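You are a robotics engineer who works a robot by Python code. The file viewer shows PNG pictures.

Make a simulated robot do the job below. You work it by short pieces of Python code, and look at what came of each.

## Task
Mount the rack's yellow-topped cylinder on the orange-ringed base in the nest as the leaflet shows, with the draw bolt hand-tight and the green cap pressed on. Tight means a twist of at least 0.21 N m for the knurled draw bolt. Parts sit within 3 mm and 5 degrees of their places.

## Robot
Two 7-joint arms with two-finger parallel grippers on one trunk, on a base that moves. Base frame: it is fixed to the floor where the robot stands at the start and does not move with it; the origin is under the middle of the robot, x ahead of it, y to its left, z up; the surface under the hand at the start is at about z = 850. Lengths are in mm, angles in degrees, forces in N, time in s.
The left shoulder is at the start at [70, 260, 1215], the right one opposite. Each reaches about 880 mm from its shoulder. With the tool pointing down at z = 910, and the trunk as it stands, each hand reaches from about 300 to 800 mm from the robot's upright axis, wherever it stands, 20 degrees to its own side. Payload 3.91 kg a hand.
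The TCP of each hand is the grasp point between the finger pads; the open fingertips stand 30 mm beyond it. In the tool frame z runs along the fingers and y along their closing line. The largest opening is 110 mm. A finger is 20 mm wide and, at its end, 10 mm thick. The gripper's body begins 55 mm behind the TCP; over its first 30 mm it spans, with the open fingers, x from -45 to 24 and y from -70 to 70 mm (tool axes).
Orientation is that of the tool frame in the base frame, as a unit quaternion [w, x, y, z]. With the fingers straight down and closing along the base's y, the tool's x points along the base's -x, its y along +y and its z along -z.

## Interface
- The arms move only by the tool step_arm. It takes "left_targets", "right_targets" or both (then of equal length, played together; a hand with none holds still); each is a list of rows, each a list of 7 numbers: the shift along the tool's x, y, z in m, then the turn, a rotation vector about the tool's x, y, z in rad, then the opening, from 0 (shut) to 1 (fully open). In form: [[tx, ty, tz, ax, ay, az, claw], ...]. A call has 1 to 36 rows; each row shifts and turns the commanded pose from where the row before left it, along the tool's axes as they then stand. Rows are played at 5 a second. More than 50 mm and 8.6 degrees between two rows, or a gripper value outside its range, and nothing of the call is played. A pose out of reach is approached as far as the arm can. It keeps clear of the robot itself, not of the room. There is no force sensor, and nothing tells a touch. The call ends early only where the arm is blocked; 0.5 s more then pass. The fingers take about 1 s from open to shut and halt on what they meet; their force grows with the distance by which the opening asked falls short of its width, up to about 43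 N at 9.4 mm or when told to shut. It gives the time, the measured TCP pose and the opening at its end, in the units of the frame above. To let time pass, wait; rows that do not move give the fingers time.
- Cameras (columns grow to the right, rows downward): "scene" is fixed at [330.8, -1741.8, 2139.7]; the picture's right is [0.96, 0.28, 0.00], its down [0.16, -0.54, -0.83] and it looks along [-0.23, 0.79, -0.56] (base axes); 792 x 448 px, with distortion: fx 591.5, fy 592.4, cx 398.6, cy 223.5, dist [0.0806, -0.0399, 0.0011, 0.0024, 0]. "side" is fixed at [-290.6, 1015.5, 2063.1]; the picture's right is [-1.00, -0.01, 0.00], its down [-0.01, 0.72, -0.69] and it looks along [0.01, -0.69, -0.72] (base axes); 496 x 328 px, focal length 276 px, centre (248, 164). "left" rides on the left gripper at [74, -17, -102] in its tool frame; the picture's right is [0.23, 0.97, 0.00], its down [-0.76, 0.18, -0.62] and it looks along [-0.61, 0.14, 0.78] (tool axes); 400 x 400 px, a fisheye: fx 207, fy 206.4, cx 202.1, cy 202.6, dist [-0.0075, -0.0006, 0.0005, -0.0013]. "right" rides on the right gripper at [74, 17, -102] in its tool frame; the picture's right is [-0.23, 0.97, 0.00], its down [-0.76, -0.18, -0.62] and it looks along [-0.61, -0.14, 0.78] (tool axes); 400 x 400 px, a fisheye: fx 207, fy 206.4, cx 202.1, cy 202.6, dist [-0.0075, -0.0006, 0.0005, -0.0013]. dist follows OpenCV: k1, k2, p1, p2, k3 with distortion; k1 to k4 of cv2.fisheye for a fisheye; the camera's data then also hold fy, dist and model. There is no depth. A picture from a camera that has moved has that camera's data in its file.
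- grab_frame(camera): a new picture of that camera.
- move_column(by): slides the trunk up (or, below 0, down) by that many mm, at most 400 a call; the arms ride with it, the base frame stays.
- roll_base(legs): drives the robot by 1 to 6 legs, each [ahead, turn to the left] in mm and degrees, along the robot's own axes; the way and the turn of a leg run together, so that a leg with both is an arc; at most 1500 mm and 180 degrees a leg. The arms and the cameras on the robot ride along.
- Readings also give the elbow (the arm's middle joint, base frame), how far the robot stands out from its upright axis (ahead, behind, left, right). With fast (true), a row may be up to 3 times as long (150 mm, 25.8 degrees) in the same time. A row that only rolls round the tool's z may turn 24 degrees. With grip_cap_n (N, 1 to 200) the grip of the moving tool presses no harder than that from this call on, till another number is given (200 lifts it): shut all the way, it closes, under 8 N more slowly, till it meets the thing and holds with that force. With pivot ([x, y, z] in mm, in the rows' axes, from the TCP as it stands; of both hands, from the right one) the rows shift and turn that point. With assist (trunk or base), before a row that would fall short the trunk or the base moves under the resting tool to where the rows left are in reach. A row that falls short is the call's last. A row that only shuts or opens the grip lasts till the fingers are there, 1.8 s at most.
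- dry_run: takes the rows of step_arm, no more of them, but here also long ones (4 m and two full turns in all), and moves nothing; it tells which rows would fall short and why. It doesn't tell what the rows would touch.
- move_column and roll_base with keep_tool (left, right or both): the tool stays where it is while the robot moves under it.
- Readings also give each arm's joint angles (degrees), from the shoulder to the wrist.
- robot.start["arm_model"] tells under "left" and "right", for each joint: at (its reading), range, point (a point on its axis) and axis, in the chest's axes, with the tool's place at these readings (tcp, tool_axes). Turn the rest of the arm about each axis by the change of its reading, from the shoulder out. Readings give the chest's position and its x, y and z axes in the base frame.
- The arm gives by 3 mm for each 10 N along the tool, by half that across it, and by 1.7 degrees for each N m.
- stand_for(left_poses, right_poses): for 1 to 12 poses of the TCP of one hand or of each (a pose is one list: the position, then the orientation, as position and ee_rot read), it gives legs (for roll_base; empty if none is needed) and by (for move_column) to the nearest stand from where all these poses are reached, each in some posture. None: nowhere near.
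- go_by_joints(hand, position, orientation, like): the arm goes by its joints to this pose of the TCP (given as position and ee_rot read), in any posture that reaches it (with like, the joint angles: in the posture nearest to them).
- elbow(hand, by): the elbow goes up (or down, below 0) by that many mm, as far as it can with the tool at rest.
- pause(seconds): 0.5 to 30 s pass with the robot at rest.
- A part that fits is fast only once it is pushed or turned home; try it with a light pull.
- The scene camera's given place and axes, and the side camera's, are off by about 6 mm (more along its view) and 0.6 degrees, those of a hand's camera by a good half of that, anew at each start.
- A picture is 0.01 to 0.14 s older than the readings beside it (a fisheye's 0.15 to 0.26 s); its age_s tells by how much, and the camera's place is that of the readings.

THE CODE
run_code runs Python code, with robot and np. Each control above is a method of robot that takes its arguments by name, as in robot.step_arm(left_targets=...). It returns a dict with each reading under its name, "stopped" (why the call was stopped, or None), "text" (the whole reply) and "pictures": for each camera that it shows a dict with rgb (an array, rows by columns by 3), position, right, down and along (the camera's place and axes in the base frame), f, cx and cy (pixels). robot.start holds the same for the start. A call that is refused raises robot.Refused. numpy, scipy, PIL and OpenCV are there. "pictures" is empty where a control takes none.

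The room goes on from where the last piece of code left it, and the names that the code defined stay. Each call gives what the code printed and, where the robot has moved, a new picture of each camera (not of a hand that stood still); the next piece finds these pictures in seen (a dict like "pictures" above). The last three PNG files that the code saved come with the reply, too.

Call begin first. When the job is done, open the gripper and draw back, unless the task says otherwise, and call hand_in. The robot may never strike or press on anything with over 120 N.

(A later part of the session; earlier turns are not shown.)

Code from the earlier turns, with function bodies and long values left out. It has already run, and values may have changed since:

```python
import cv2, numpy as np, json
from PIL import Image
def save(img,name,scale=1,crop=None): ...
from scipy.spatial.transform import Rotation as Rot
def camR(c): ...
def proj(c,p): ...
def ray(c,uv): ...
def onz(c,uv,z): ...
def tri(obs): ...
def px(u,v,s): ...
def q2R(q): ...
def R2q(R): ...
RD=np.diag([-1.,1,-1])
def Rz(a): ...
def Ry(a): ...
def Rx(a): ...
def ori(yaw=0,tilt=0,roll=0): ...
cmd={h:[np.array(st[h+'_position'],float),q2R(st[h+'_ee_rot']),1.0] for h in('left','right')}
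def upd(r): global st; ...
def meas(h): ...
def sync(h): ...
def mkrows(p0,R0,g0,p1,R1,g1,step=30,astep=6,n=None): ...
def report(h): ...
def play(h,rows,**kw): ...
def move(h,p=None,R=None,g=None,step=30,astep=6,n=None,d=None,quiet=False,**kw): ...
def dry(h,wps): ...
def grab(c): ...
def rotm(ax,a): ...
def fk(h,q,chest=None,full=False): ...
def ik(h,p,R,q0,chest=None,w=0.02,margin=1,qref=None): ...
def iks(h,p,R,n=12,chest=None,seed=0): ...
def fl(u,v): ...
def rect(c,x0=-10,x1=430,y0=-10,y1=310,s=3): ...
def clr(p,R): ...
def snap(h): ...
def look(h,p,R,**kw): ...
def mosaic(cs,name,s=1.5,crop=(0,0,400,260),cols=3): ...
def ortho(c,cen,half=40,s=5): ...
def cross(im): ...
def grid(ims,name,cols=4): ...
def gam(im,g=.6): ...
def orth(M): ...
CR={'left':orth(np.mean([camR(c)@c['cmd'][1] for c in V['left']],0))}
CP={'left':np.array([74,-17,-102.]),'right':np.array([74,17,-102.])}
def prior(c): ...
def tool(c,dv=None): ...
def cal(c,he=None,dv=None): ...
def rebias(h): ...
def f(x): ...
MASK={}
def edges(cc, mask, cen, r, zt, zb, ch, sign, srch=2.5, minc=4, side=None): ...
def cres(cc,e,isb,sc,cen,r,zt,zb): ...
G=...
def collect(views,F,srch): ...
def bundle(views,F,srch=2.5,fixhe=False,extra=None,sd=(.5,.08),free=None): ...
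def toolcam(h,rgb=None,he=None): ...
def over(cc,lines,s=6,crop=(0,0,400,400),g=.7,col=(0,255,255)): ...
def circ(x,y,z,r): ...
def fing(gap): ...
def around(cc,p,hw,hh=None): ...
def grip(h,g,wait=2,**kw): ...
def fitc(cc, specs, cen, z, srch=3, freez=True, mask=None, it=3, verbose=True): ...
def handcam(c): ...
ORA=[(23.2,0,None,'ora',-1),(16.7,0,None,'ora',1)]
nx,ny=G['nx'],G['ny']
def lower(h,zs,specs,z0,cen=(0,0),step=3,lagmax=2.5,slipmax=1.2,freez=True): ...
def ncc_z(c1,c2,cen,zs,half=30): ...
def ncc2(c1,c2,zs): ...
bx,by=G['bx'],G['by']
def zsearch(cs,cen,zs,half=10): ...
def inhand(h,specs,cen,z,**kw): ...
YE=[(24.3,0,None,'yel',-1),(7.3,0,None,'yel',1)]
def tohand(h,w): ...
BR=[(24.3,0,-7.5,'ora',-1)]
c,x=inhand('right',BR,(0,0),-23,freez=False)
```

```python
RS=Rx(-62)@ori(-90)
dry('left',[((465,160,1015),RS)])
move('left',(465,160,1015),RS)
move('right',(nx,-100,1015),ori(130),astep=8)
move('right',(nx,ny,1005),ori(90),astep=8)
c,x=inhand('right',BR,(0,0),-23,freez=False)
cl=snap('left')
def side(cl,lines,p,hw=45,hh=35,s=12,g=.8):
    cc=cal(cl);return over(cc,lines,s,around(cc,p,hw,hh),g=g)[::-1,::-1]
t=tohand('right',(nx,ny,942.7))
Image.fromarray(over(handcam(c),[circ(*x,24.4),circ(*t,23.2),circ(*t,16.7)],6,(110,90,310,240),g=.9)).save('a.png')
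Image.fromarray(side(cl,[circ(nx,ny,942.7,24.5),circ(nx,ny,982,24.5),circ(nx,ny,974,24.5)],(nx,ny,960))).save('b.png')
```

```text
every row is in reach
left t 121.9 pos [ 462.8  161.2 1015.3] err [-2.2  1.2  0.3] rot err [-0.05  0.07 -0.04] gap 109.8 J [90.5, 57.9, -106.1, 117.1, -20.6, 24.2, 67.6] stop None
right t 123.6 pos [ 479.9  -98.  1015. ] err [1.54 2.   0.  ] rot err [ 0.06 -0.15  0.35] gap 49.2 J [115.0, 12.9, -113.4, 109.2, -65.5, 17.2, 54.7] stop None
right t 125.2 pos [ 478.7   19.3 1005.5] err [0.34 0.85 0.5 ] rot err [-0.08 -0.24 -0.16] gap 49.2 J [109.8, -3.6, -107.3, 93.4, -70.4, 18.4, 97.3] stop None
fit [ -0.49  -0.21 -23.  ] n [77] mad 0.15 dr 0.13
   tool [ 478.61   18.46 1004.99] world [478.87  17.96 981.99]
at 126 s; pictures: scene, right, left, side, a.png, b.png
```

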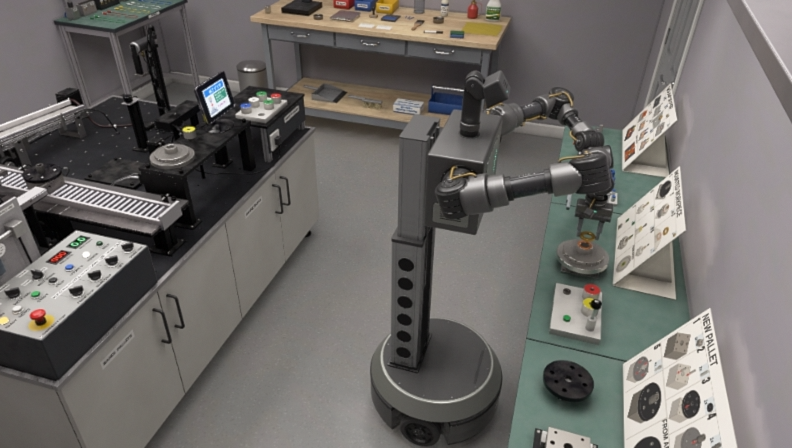

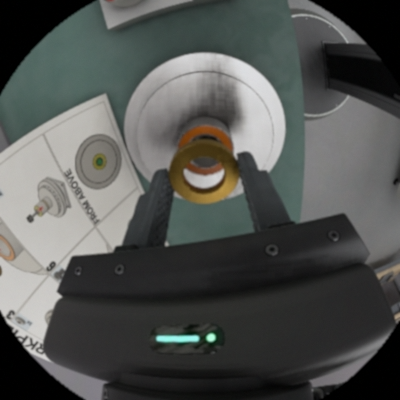

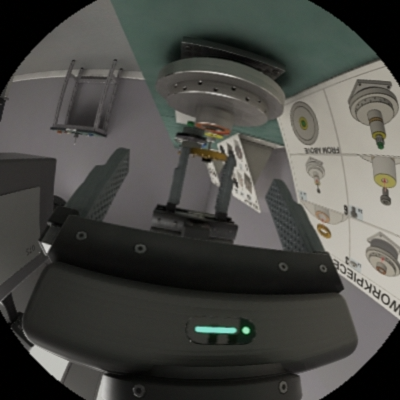

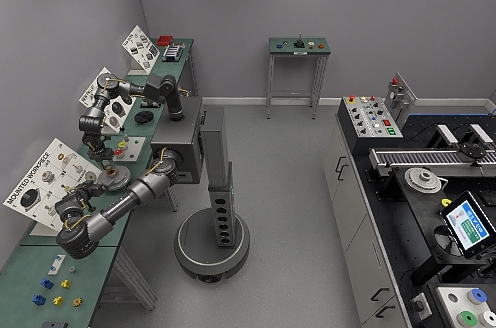

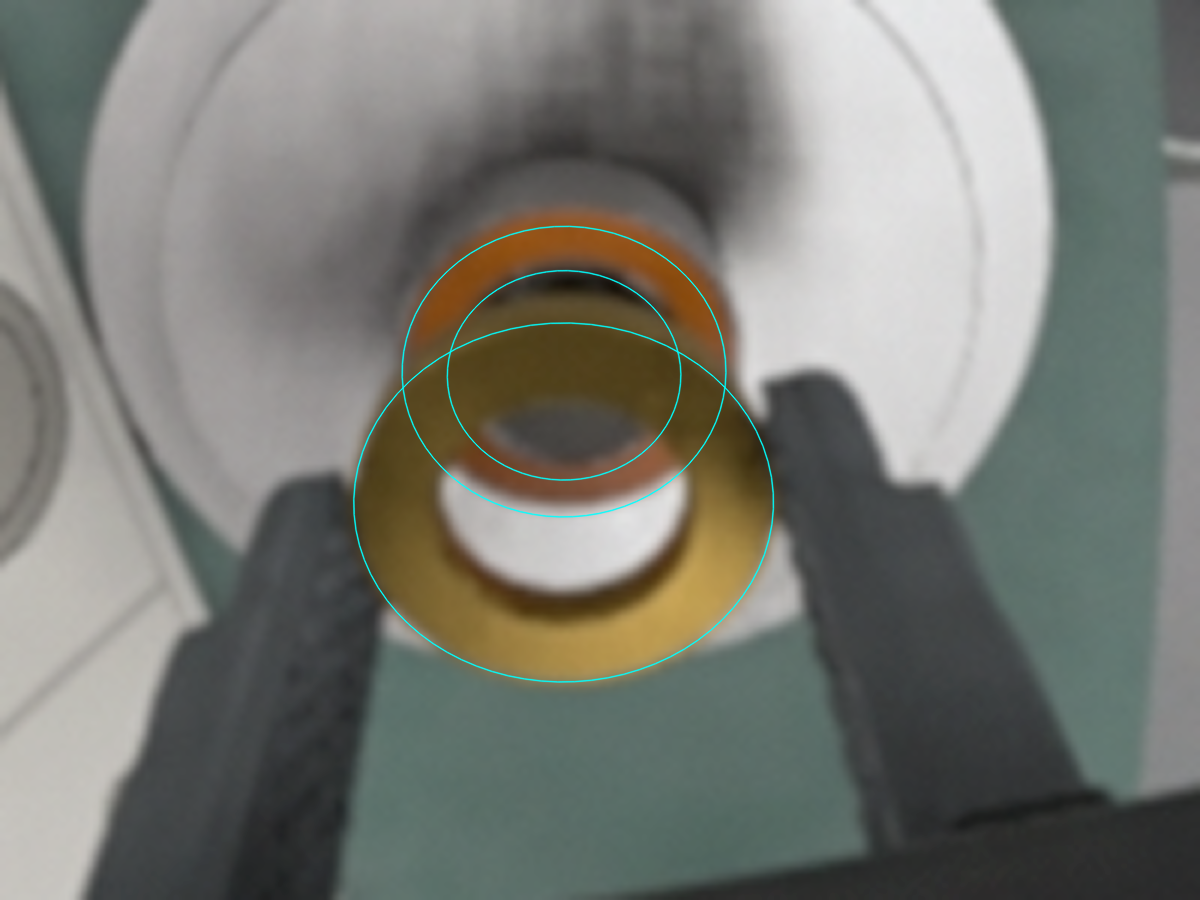

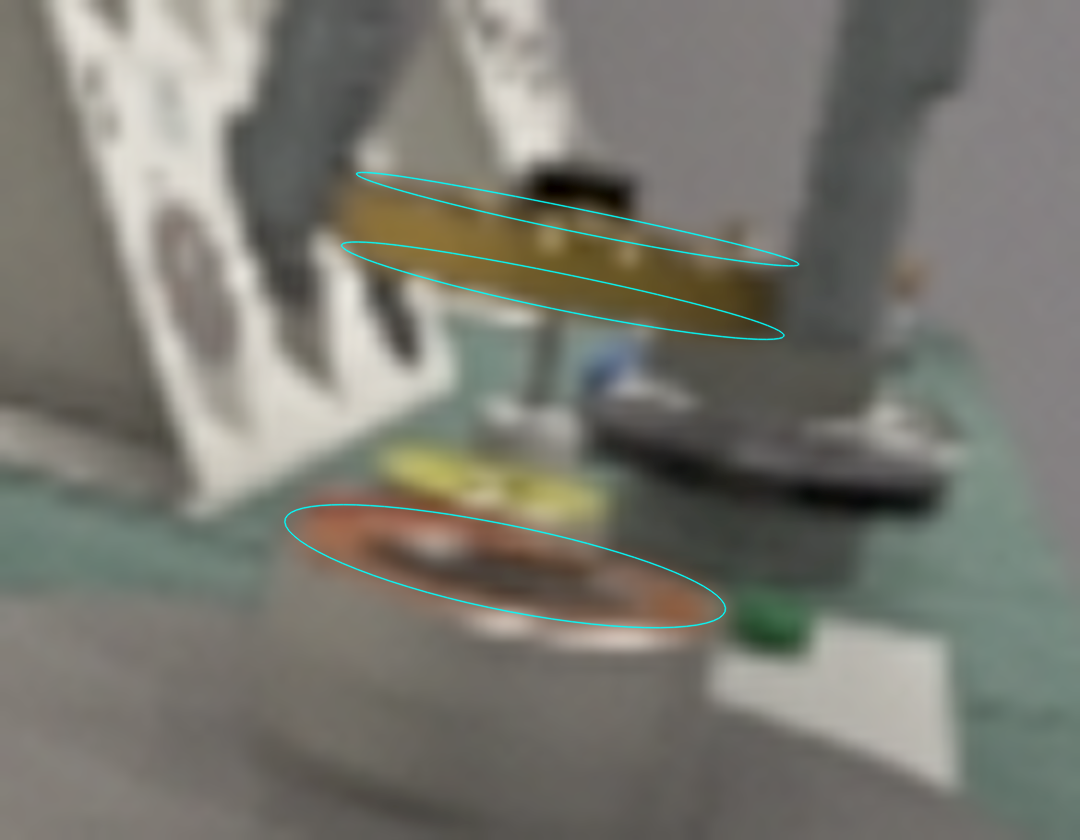

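```python
DISC=[(85.9,-39.4,-40.4,'r',-1)]
print('pred',t)
hc=handcam(c)
m=MASK['right'].copy();cv2.fillPoly(m,[np.array([(100,260),(150,168),(175,150),(205,135),(240,148),(260,150),(320,230)])],0)
fitc(hc,DISC,t[:2],t[2],mask=m,srch=4);fitc(hc,DISC,t[:2],t[2],mask=m,freez=False,srch=4)
fitc(hc,ORA[:1],t[:2],t[2],mask=m,srch=4,freez=False)
x2=fitc(hc,ORA[:1]+DISC,t[:2],t[2],mask=m,srch=4)
for k in(c,):
    Rt=orth(camR(k)).T@CR['right'];print(k['position']-Rt@CP['right']-k['cmd'][0],np.degrees(Rot.from_matrix(Rt@k['cmd'][1].T).as_rotvec()))
Image.fromarray(over(hc,[circ(*x2,23.2),circ(*x2,16.7),circ(*x2[:2],x2[2]-39.4,85.9),circ(*x2[:2],x2[2]-25,24.5)],6,(110,40,310,220),g=.9)).save('a.png')
```

```text
pred [  0.    0.  -62.3]
fit [ -0.97   1.54 -63.31] n [55] mad 0.09 
fit [ -1.35   1.63 -62.3 ] n [55] mad 0.08 dr -0.44
fit [ -1.8    1.28 -62.3 ] n [40] mad 0.06 dr -0.17
fit [ -1.14   1.35 -63.71] n [40, 55] mad 0.15 
[ 0.19 -0.44 -0.14] [-0.05 -0.09  0.01]
at 126 s; pictures: a.png
```

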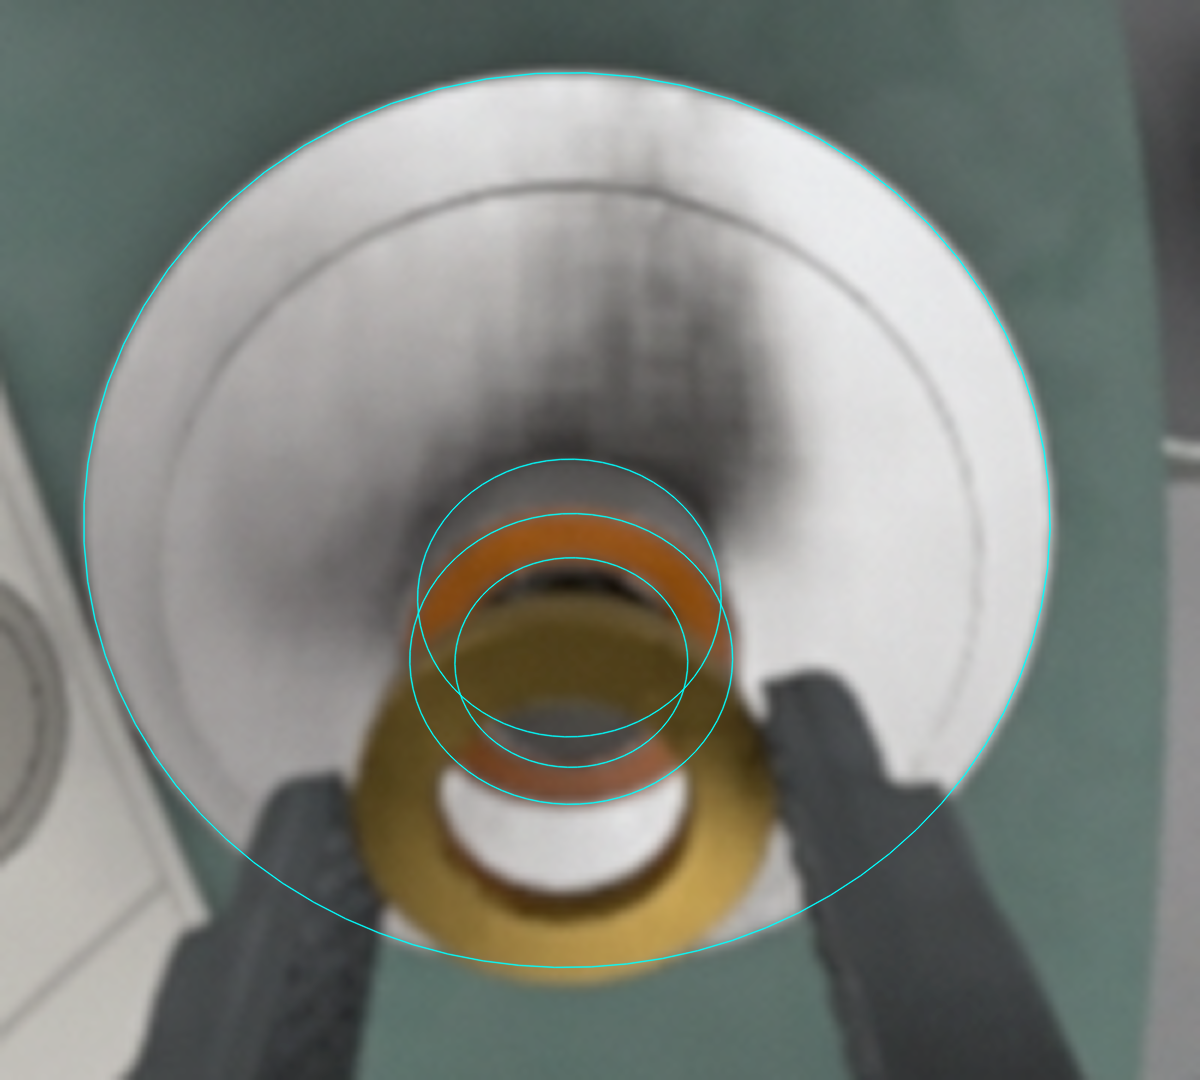

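```python
def shift(h,dxy,dz=0,**kw):
    R=cmd[h][1];w=R@RD@np.array([dxy[0],dxy[1],0.]);w[2]=dz;return move(h,d=w,**kw)
def holdmask(h,polys):
    m=MASK[h].copy();cv2.fillPoly(m,[np.array(p) for p in polys],0);return m
mR=holdmask('right',[[(100,260),(150,168),(165,160),(240,148),(260,150),(320,230)]])
held=np.array([-.2,-.2])
shift('right',x2[:2]-held,-25,step=8)
c=snap('right');hc=handcam(c)
xb=fitc(hc,DISC,(0,0),942.7-980,mask=mR,srch=4);fitc(hc,DISC,(0,0),942.7-980,mask=mR,srch=4,freez=False);x=fitc(hc,BR,(0,0),-23,freez=False)
cl=snap('left')
Image.fromarray(over(hc,[circ(*x,24.4),circ(*xb[:2],xb[2]-39.4,85.9),circ(*xb[:2],xb[2]-25,24.5),circ(*xb,15.3)],6,(110,90,310,240),g=.9)).save('a.png')
Image.fromarray(side(cl,[],(nx,ny,950))).save('b.png')
```

```text
right t 127.5 pos [476.7  18.3 980.7] err [-0.11  0.78  0.7 ] rot err [-0.   -0.32  0.  ] gap 49.2 J [107.1, -3.8, -108.4, 93.7, -69.4, 15.6, 97.5] stop None
fit [ -0.49  -0.57 -39.16] n [45] mad 0.12 
fit [ -1.21  -0.42 -37.3 ] n [48] mad 0.07 dr -0.86
fit [ -0.81  -0.17 -23.  ] n [72] mad 0.09 dr 0.15
at 128 s; pictures: scene, right, side, a.png, b.png
```

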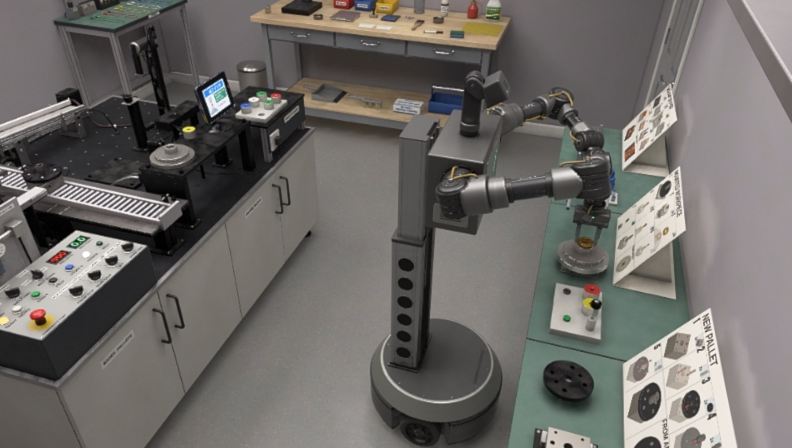

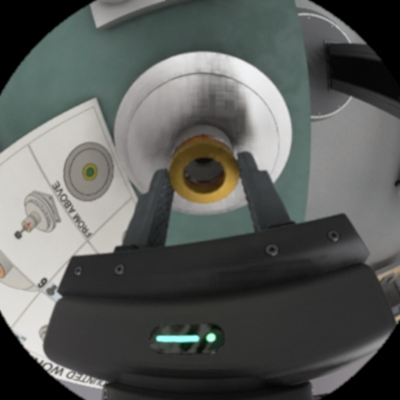

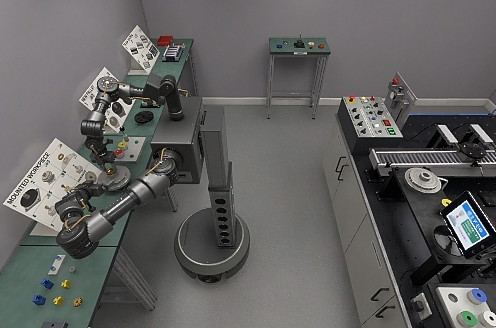

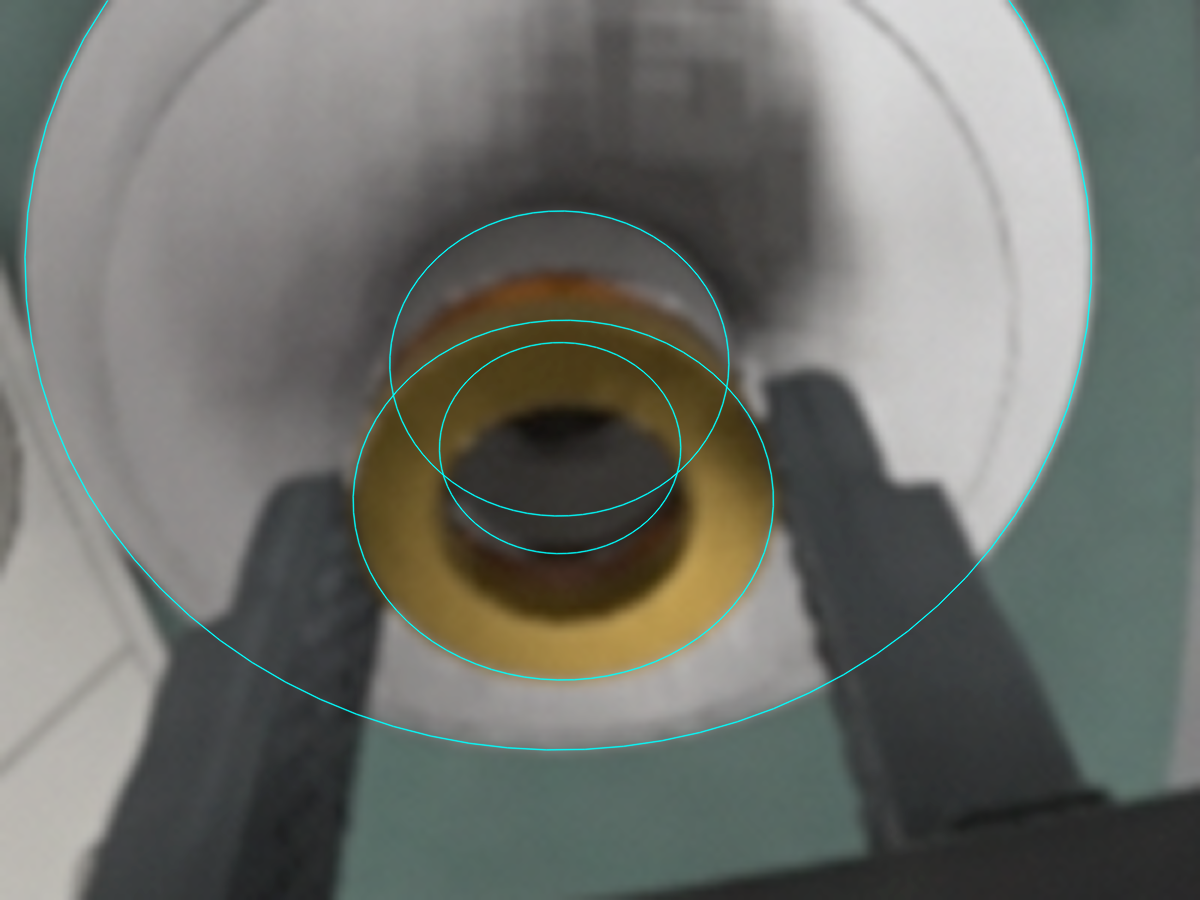

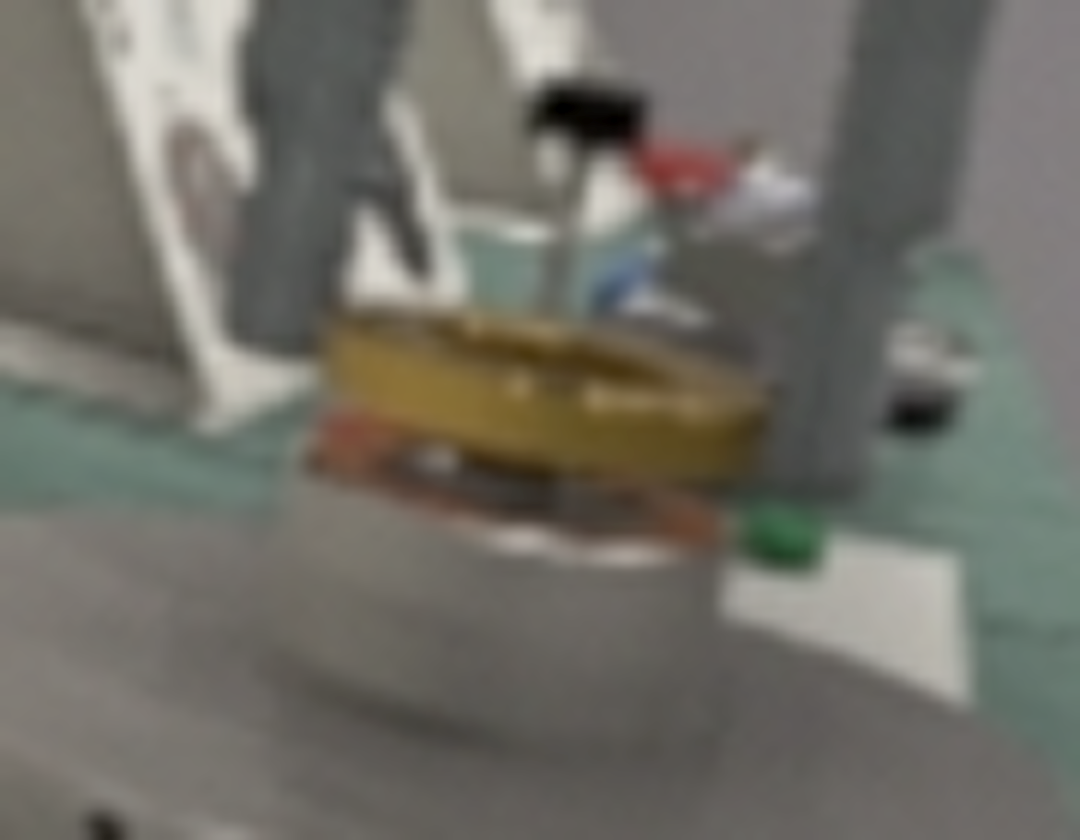

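```python
shift('right',(-.3,-.3),-4,step=2)
for z in(974,973,972,971):
    p=cmd['right'][0].copy();p[2]=z;move('right',p,quiet=True);c=snap('right');hc=handcam(c)
    xb=fitc(hc,DISC,(0,0),941.3-z,mask=mR,srch=4,verbose=False);x=fitc(hc,BR,(0,0),-23,freez=False,verbose=False)
    print(z,c['tcp'],'base',xb,'lag',941.3-z-xb[2],'ring',x)
    if 941.3-z-xb[2]>1.2: break
cl=snap('left')
Image.fromarray(side(cl,[],(nx,ny,950))).save('b.png')
```

```text
right t 129.4 pos [477.7  17.7 977.1] err [0.59 0.48 1.1 ] rot err [-0.   -0.32  0.  ] gap 49.2 J [106.7, -3.7, -108.7, 93.6, -69.3, 15.2, 97.3] stop None
974 [476.8  17.5 974.2] base [  0.47  -0.6  -32.4 ] lag -0.29917241439795106 ring [ -0.6   -0.18 -23.  ]
973 [477.   18.9 973.5] base [  0.24  -0.22 -31.77] lag 0.06633848538778153 ring [ -0.62  -0.23 -23.  ]
972 [477.2  19.1 973.1] base [  0.02  -0.02 -31.05] lag 0.3520995802019229 ring [ -0.56  -0.18 -23.  ]
971 [477.4  19.2 973. ] base [ -0.18   0.03 -31.06] lag 1.3591248178278477 ring [ -0.62  -0.17 -23.  ]
at 133 s; pictures: scene, right, side, b.png
```

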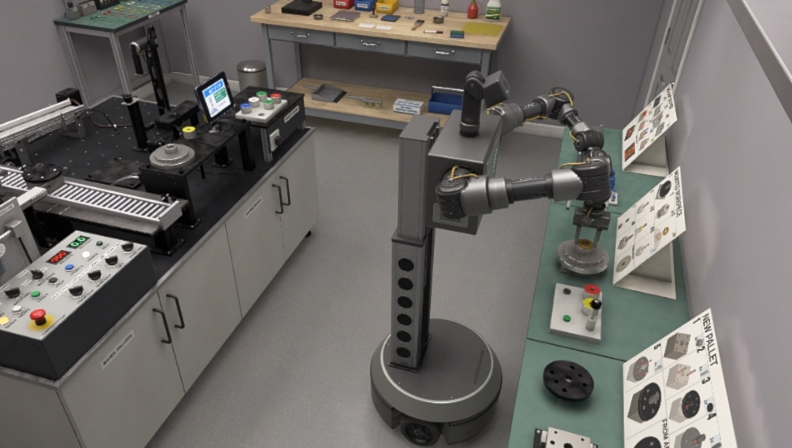

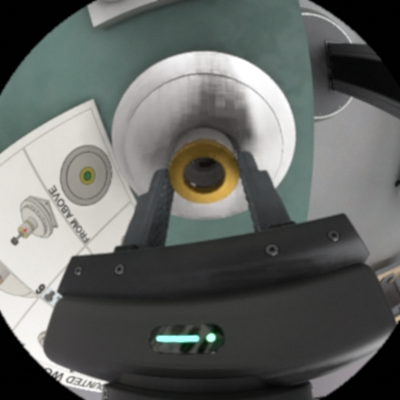

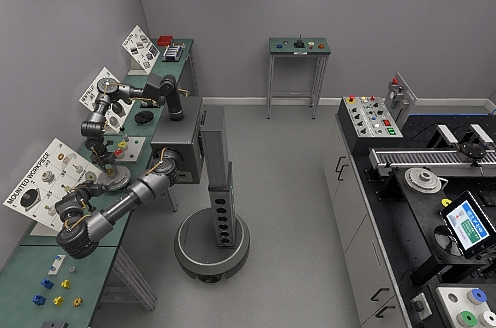

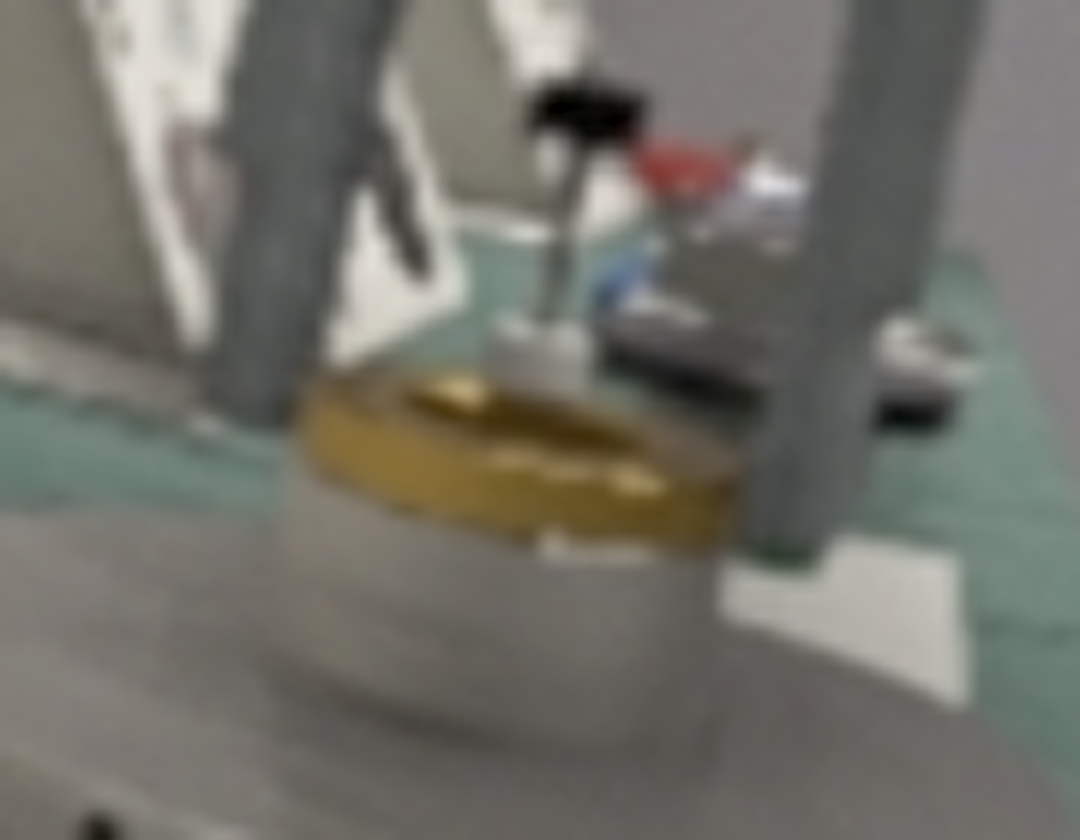

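```python
move('right',d=(0,0,.8))
grip('right',70/110)
move('right',d=(0,0,25),step=8)
c=snap('right');hc=handcam(c)
xb=fitc(hc,DISC,(0,0),941.3-cmd['right'][0][2],mask=mR,srch=4);x=fitc(hc,[(24.4,0,-7.5,'ora',-1),(15,0,-8,'ora',1,'near')][:1],xb[:2],xb[2]+8,freez=False)
Image.fromarray(over(hc,[circ(*xb[:2],xb[2]+8,24.4),circ(*xb[:2],xb[2]+8,15.2)],6,(130,100,280,220),g=.9)).save('a.png')
NR=cmd['right'][0][:2].copy();print(NR)
yx,yy=G['yx'],G['yy']
move('right',(*NR,1030),step=20)
move('right',(yx,yy,1030),ori(65),g=70/110)
move('right',(yx,yy,960),step=20)
c,x=inhand('right',YE,(0,0),909-960)
```

```text
right t 133.7 pos [477.4  19.3 973. ] err [0.29 2.08 1.2 ] rot err [-0.   -0.16  0.  ] gap 49.2 J [106.2, -3.8, -108.9, 93.3, -69.1, 14.9, 97.1] stop None
right t 134.5 pos [478.   18.7 972.5] err [0.89 1.48 0.7 ] rot err [-0.   -0.16  0.  ] gap 70.1 J [106.2, -3.9, -108.9, 93.4, -69.2, 14.9, 97.3] stop None
right t 135.7 pos [477.1  18.2 995.3] err [-0.01  0.98 -1.5 ] rot err [-0.   -0.16  0.  ] gap 70.1 J [109.0, -3.5, -108.1, 94.0, -69.5, 17.4, 97.6] stop None
fit [  0.26  -0.35 -55.05] n [53] mad 0.11 
fit [  0.11  -0.5  -47.05] n [90] mad 0.11 dr -0.28
[477.11  17.22]
right t 137.0 pos [ 477.5   18.8 1030.9] err [0.39 1.58 0.9 ] rot err [-0.   -0.32  0.  ] gap 70.1 J [113.5, -3.3, -107.5, 94.4, -69.4, 21.8, 97.9] stop None
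right t 139.4 pos [ 514.1 -241.4 1030.8] err [0.55 0.25 0.8 ] rot err [ 0.16 -0.04  0.25] gap 70.1 J [117.6, 30.9, -118.4, 107.7, -69.9, 18.3, 99.0] stop None
right t 140.7 pos [ 514.8 -241.3  960.7] err [1.25 0.35 0.7 ] rot err [ 0.16 -0.04  0.25] gap 70.1 J [110.1, 30.2, -121.4, 106.7, -65.0, 10.8, 98.9] stop None
fit [ -0.07   0.02 -52.1 ] n [90, 37] mad 0.13 
   tool [ 514.21 -241.58  960.62] world [ 514.19 -241.52  908.52]
at 141 s; pictures: scene, right, side, a.png
```

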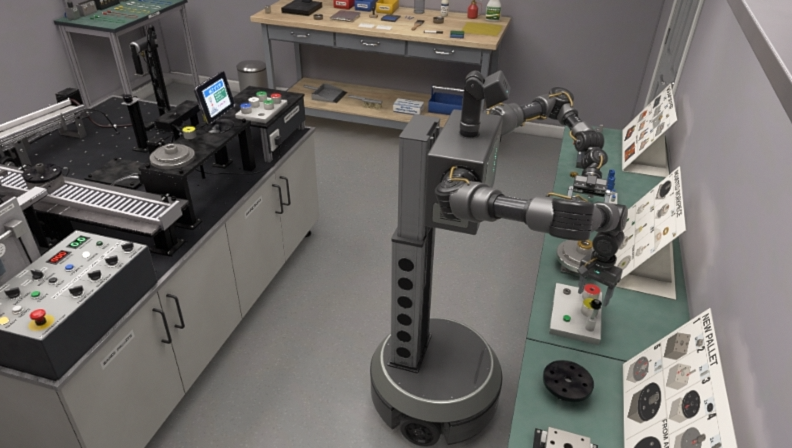

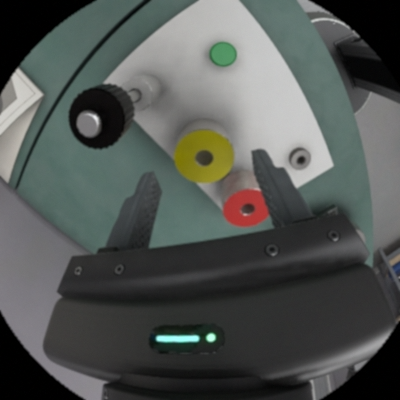

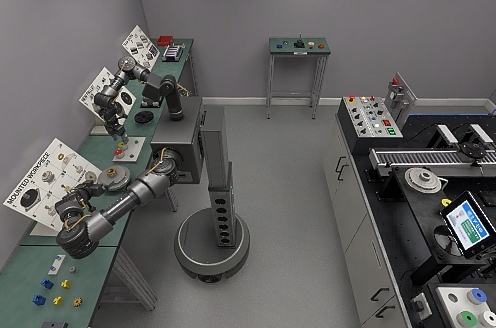

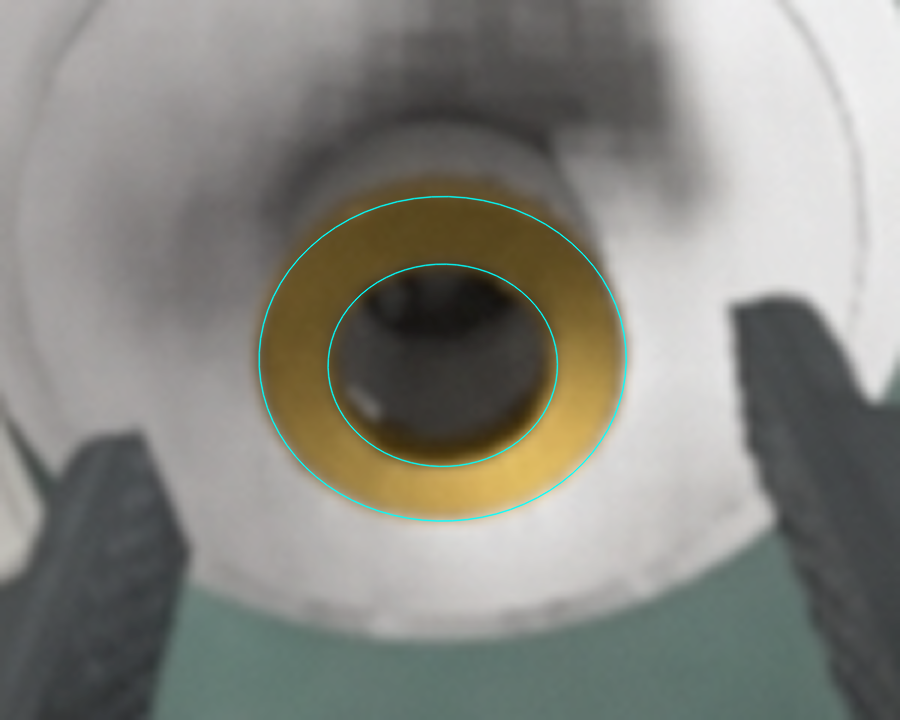

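```python
move('right',(yx,yy,930),step=12)
c,x=inhand('right',YE,(0,0),908.3-930)
shift('right',x[:2],-13,step=6)
c,x=inhand('right',YE,(0,0),908.3-917)
grip('right',0,grip_cap_n=35)
c,x=inhand('right',YE,(0,0),x[2])
move('right',d=(0,0,10),step=3)
c,x=inhand('right',YE,(0,0),x[2])
move('right',d=(0,0,30),step=5)
c,x=inhand('right',YE,(0,0),x[2])
save(grab('scene')['rgb'],'a.png',9,(545,260,635,345))
```

```text
right t 142.2 pos [ 512.6 -239.9  930. ] err [-0.95  1.75  0.  ] rot err [ 0.16 -0.04  0.25] gap 70.1 J [106.5, 29.9, -121.9, 105.9, -63.5, 7.5, 98.5] stop None
fit [ -0.4   -1.27 -22.13] n [90, 44] mad 0.25 
   tool [ 513.1  -241.05  930.07] world [ 514.08 -241.9   907.94]
right t 143.8 pos [ 515.3 -242.   917. ] err [0.76 0.55 0.  ] rot err [0.   0.   0.25] gap 70.1 J [105.7, 29.4, -123.7, 105.0, -61.6, 6.8, 98.0] stop None
fit [ 0.82  0.41 -8.78] n [90, 47] mad 0.25 
   tool [ 514.62 -242.63  917.39] world [ 514.58 -241.7   908.62]
right t 145.7 pos [ 515.6 -241.9  917.1] err [1.06 0.65 0.1 ] rot err [0.   0.   0.25] gap 49.3 J [105.6, 29.3, -123.6, 104.9, -61.6, 6.8, 98.0] stop None
fit [ 0.49 -0.16 -8.75] n [90, 47] mad 0.37 
   tool [ 514.79 -242.63  917.35] world [ 515.14 -242.24  908.59]
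right t 147.4 pos [ 514.5 -242.6  927.7] err [-0.04 -0.05  0.7 ] rot err [0.   0.   0.25] gap 49.3 J [106.8, 29.6, -123.1, 105.5, -62.5, 7.8, 98.3] stop None
fit [ 0.5  -0.18 -8.8 ] n [90, 47] mad 0.27 
   tool [ 514.22 -242.53  927.41] world [ 514.59 -242.14  918.61]
right t 149.4 pos [ 514.5 -242.4  957.6] err [-0.04  0.15  0.6 ] rot err [0.   0.   0.25] gap 49.3 J [110.0, 30.2, -121.6, 106.6, -64.9, 10.6, 98.8] stop None
fit [ 0.34 -0.19 -8.68] n [90, 47] mad 0.37 
   tool [ 514.57 -242.59  957.19] world [ 514.88 -242.35  948.51]
at 150 s; pictures: scene, right, side, a.png
```

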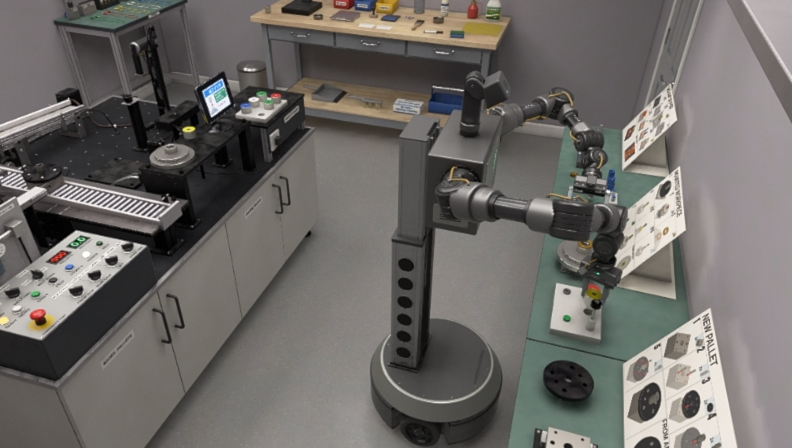

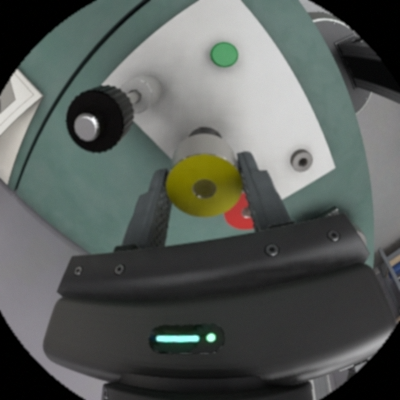

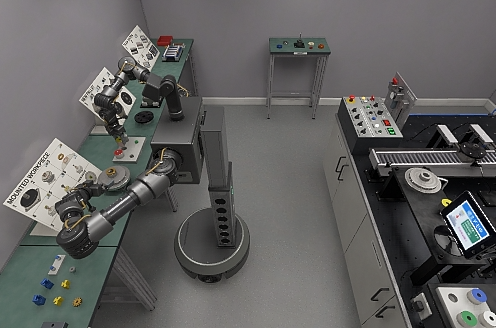

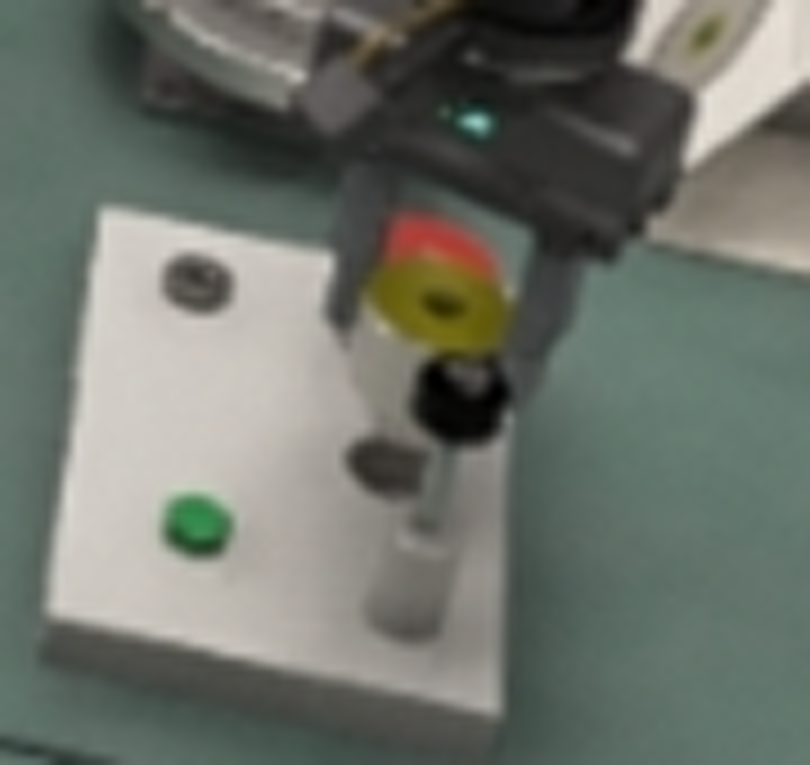

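```python
move('right',d=(0,0,1045-957),step=20)
move('right',(*NR,1045),ori(90),step=25)
c,x=inhand('right',YE,(0,0),-8.7)
hc=handcam(c)
mC=holdmask('right',[[(100,260),(150,168),(165,160),(180,125),(230,125),(240,148),(260,150),(320,230)]])
xb=fitc(hc,DISC,(0,0),941.3-1045,mask=mC,srch=4)
cl=snap('left')
Image.fromarray(side(cl,[circ(nx,ny,949.5,24.5),circ(nx,ny,1036,24.5),circ(nx,ny,1001,24.5),circ(nx,ny,981,15)],(nx,ny,990),45,50,10)).save('b.png')
Image.fromarray(over(hc,[circ(*x,24.3),circ(*x[:2],x[2]-35,24.3),circ(*xb[:2],xb[2]+8,24.4),circ(*xb[:2],xb[2]+8,15.2)],6,(120,90,290,230),g=.9)).save('a.png')
```

```text
right t 151.3 pos [ 513.7 -242.2 1045. ] err [-0.84  0.35  0.  ] rot err [0.   0.   0.25] gap 49.3 J [119.5, 30.6, -118.3, 107.0, -70.7, 20.5, 98.4] stop None
right t 154.0 pos [ 478.4   18.8 1044.6] err [ 1.29  1.58 -0.4 ] rot err [ 0.32  0.16 -0.24] gap 49.3 J [116.6, -3.3, -109.1, 94.3, -67.0, 25.1, 98.4] stop None
fit [ 0.3  -0.22 -8.5 ] n [90, 47] mad 0.13 
   tool [ 477.63   17.75 1045.14] world [ 477.82   18.08 1036.64]
fit [  -1.39   -0.92 -103.25] n [61] mad 0.11
at 155 s; pictures: scene, right, side, b.png, a.png
```

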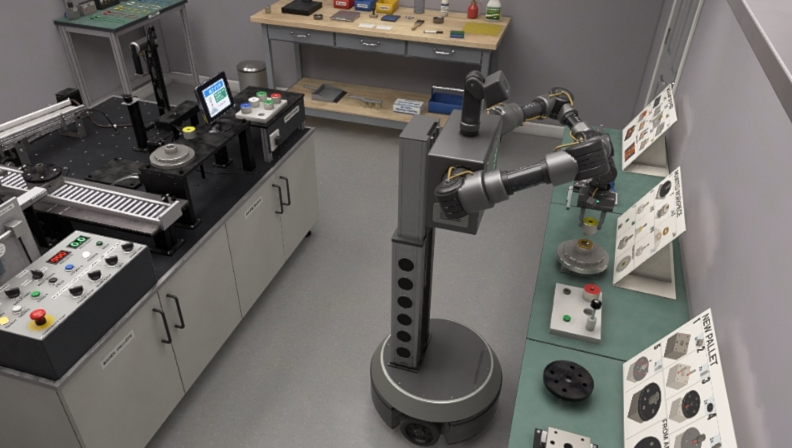

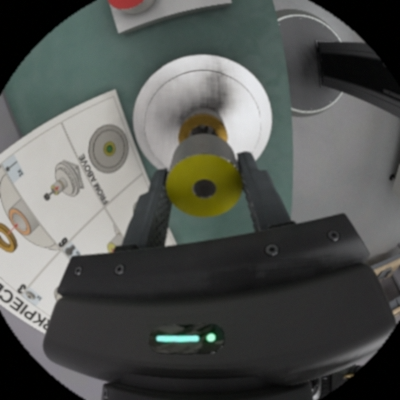

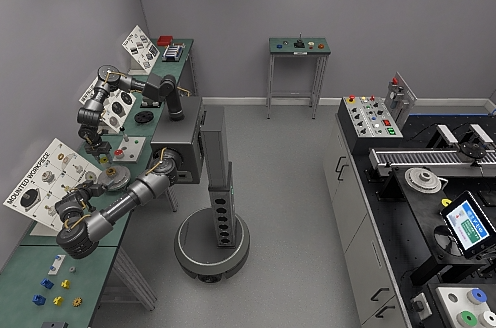

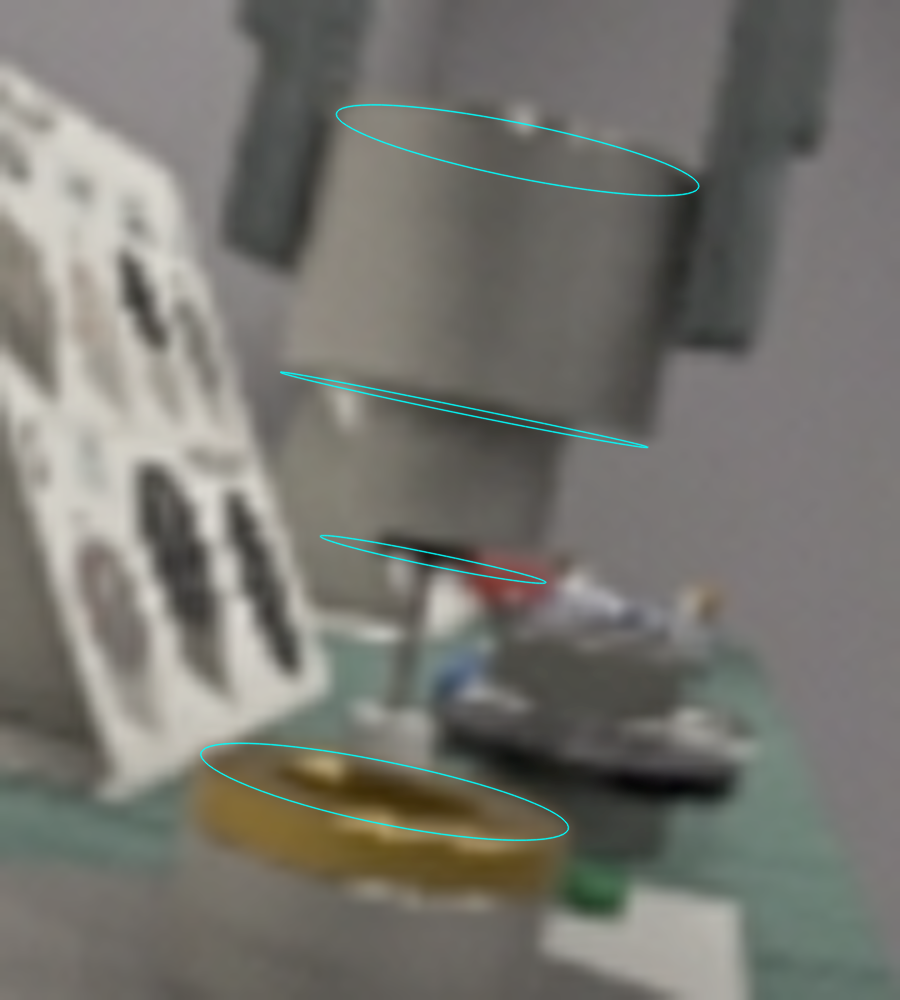

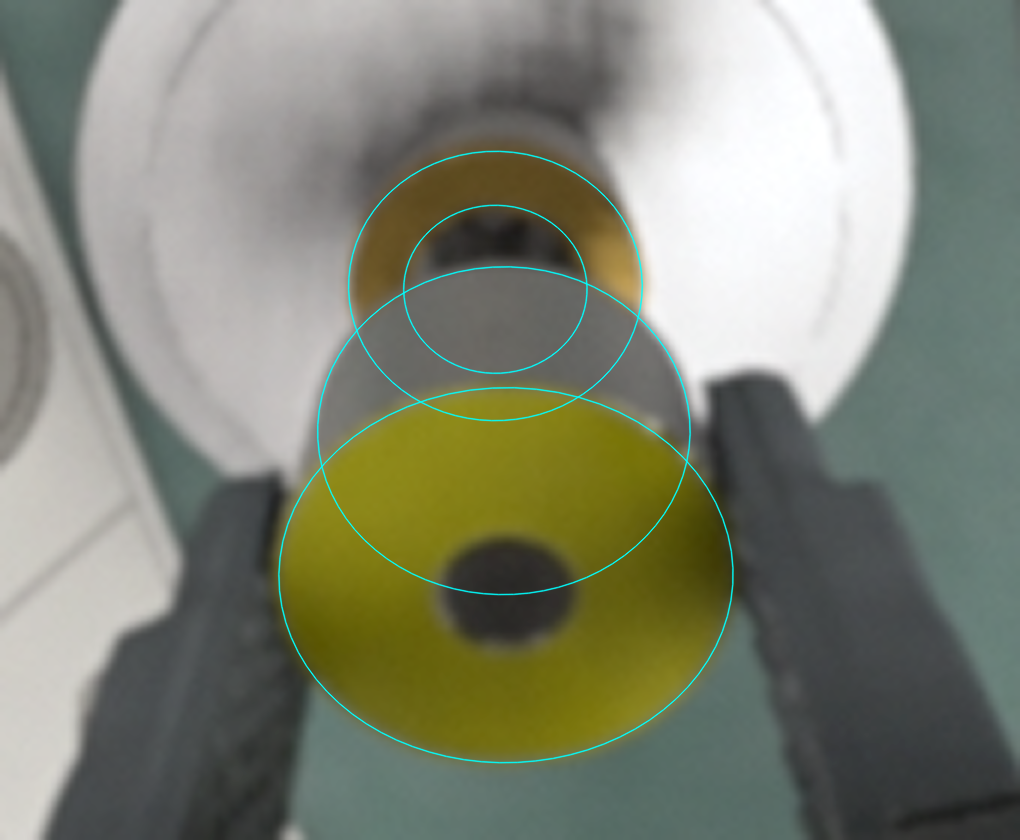

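```python
def servo(h,held,zref,mask,n=3,tol=.35,specs=DISC):
    for i in range(n):
        c=snap(h);xb=fitc(handcam(c),specs,(0,0),zref-cmd[h][0][2],mask=mask,srch=4)
        e=xb[:2]-held
        if np.linalg.norm(e)<tol: break
        shift(h,e*.8,0,quiet=True)
    return c,xb
move('right',(*NR,1016),step=8)
c,xb=servo('right',np.array([.3,-.2]),941.5,mC,4)
cl=snap('left');print(cmd['right'][0])
Image.fromarray(side(cl,[],(nx,ny,965),40,35,12)).save('b.png')
```

```text
right t 156.2 pos [ 477.7   18.1 1016.9] err [0.59 0.88 0.9 ] rot err [ 0.16  0.16 -0.24] gap 49.3 J [114.3, -3.8, -111.5, 94.9, -64.5, 22.4, 99.3] stop None
fit [ -0.32  -0.5  -75.14] n [59] mad 0.11 
fit [ -0.15  -1.06 -75.26] n [59] mad 0.12 
fit [  0.27  -0.25 -74.73] n [57] mad 0.12 
[ 478.04   16.36 1016.  ]
at 159 s; pictures: scene, right, side, b.png
```

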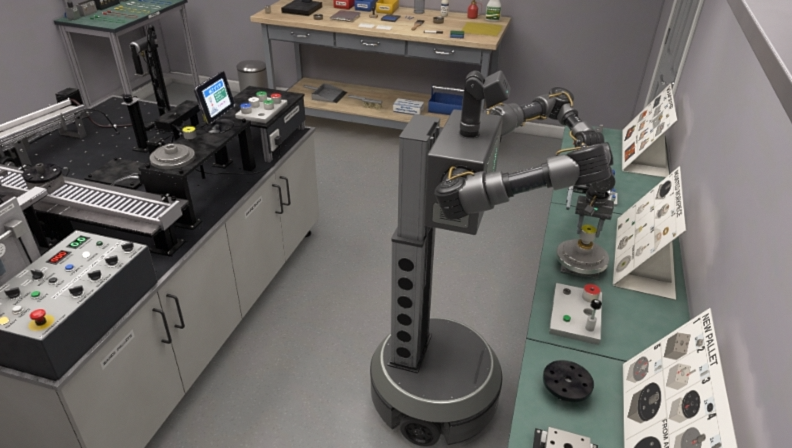

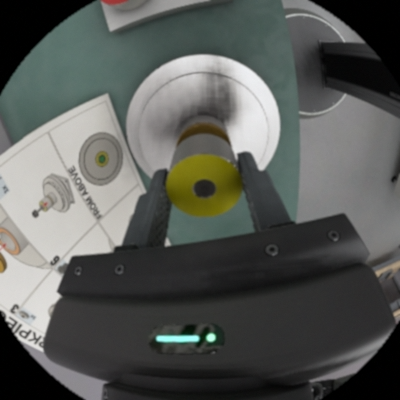

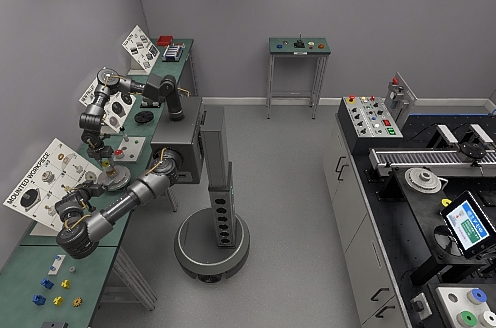

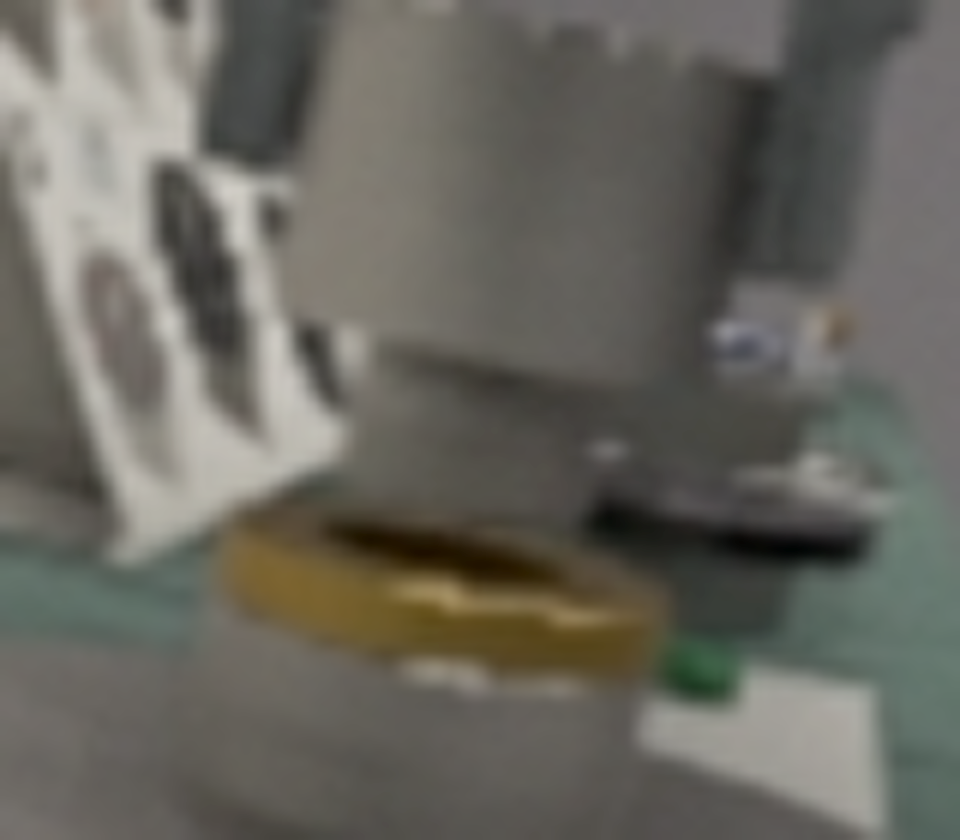

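```python
def descend(zs,held_specs,hz,mask,zref=941.4,lagmax=1.6,heldfree=True,hmask=None):
    for z in zs:
        p=cmd['right'][0].copy();p[2]=z;move('right',p,step=2,quiet=True);c=snap('right');hc=handcam(c)
        xb=fitc(hc,DISC,(0,0),zref-z,mask=mask,srch=4,verbose=False)
        x=fitc(hc,held_specs,(0,0),hz,verbose=False,freez=heldfree,mask=hmask) if held_specs else np.array([0,0,hz])
        lag=zref-z-xb[2];print(z,c['tcp'],'base',xb,'lag %.1f'%lag,'held',x)
        if lag>lagmax or x[2]-hz>1.2: print('contact');break
    return c
c=descend([1013,1011,1009,1007,1004,1002,1000,998,996,994,992,990.5,989],YE,-8.5,mC,lagmax=2)
cl=snap('left')
Image.fromarray(side(cl,[],(nx,ny,965),40,35,12)).save('b.png')
```

```text
1013 [ 477.9   17.4 1013.7] base [  0.4   -1.1  -71.64] lag 0.0 held [ 0.3  -0.22 -8.52]
1011 [ 477.3   17.4 1013. ] base [  1.63   0.2  -69.88] lag 0.3 held [ 0.36 -0.23 -8.6 ]
1009 [ 478.    18.1 1009.4] base [  0.69  -0.66 -68.2 ] lag 0.6 held [ 0.33 -0.23 -8.58]
1007 [ 478.3   17.2 1007.2] base [  1.57   0.08 -65.87] lag 0.3 held [ 0.37 -0.26 -8.64]
1004 [ 477.6   17.3 1004.9] base [  1.47  -0.26 -62.81] lag 0.2 held [ 0.37 -0.23 -8.64]
1002 [ 478.3   17.4 1003.2] base [  1.5   -0.92 -61.08] lag 0.5 held [ 0.34 -0.26 -8.58]
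1000 [ 477.    17.6 1001.7] base [  1.29  -0.63 -59.36] lag 0.8 held [ 0.33 -0.24 -8.57]
998 [477.   18.5 999.8] base [  1.08  -0.29 -57.56] lag 1.0 held [ 0.35 -0.22 -8.61]
996 [477.5  16.7 997.6] base [  1.46  -0.3  -55.72] lag 1.1 held [ 0.33 -0.25 -8.63]
994 [476.7  17.  994.4] base [  1.31  -0.64 -53.56] lag 1.0 held [ 0.36 -0.28 -8.64]
992 [477.4  16.6 992.9] base [  1.23  -0.6  -51.49] lag 0.9 held [ 0.37 -0.26 -8.68]
990.5 [477.5  16.5 992.9] base [  1.2   -0.65 -51.38] lag 2.3 held [ 0.33 -0.25 -8.6 ]
contact
at 173 s; pictures: scene, right, side, b.png
```

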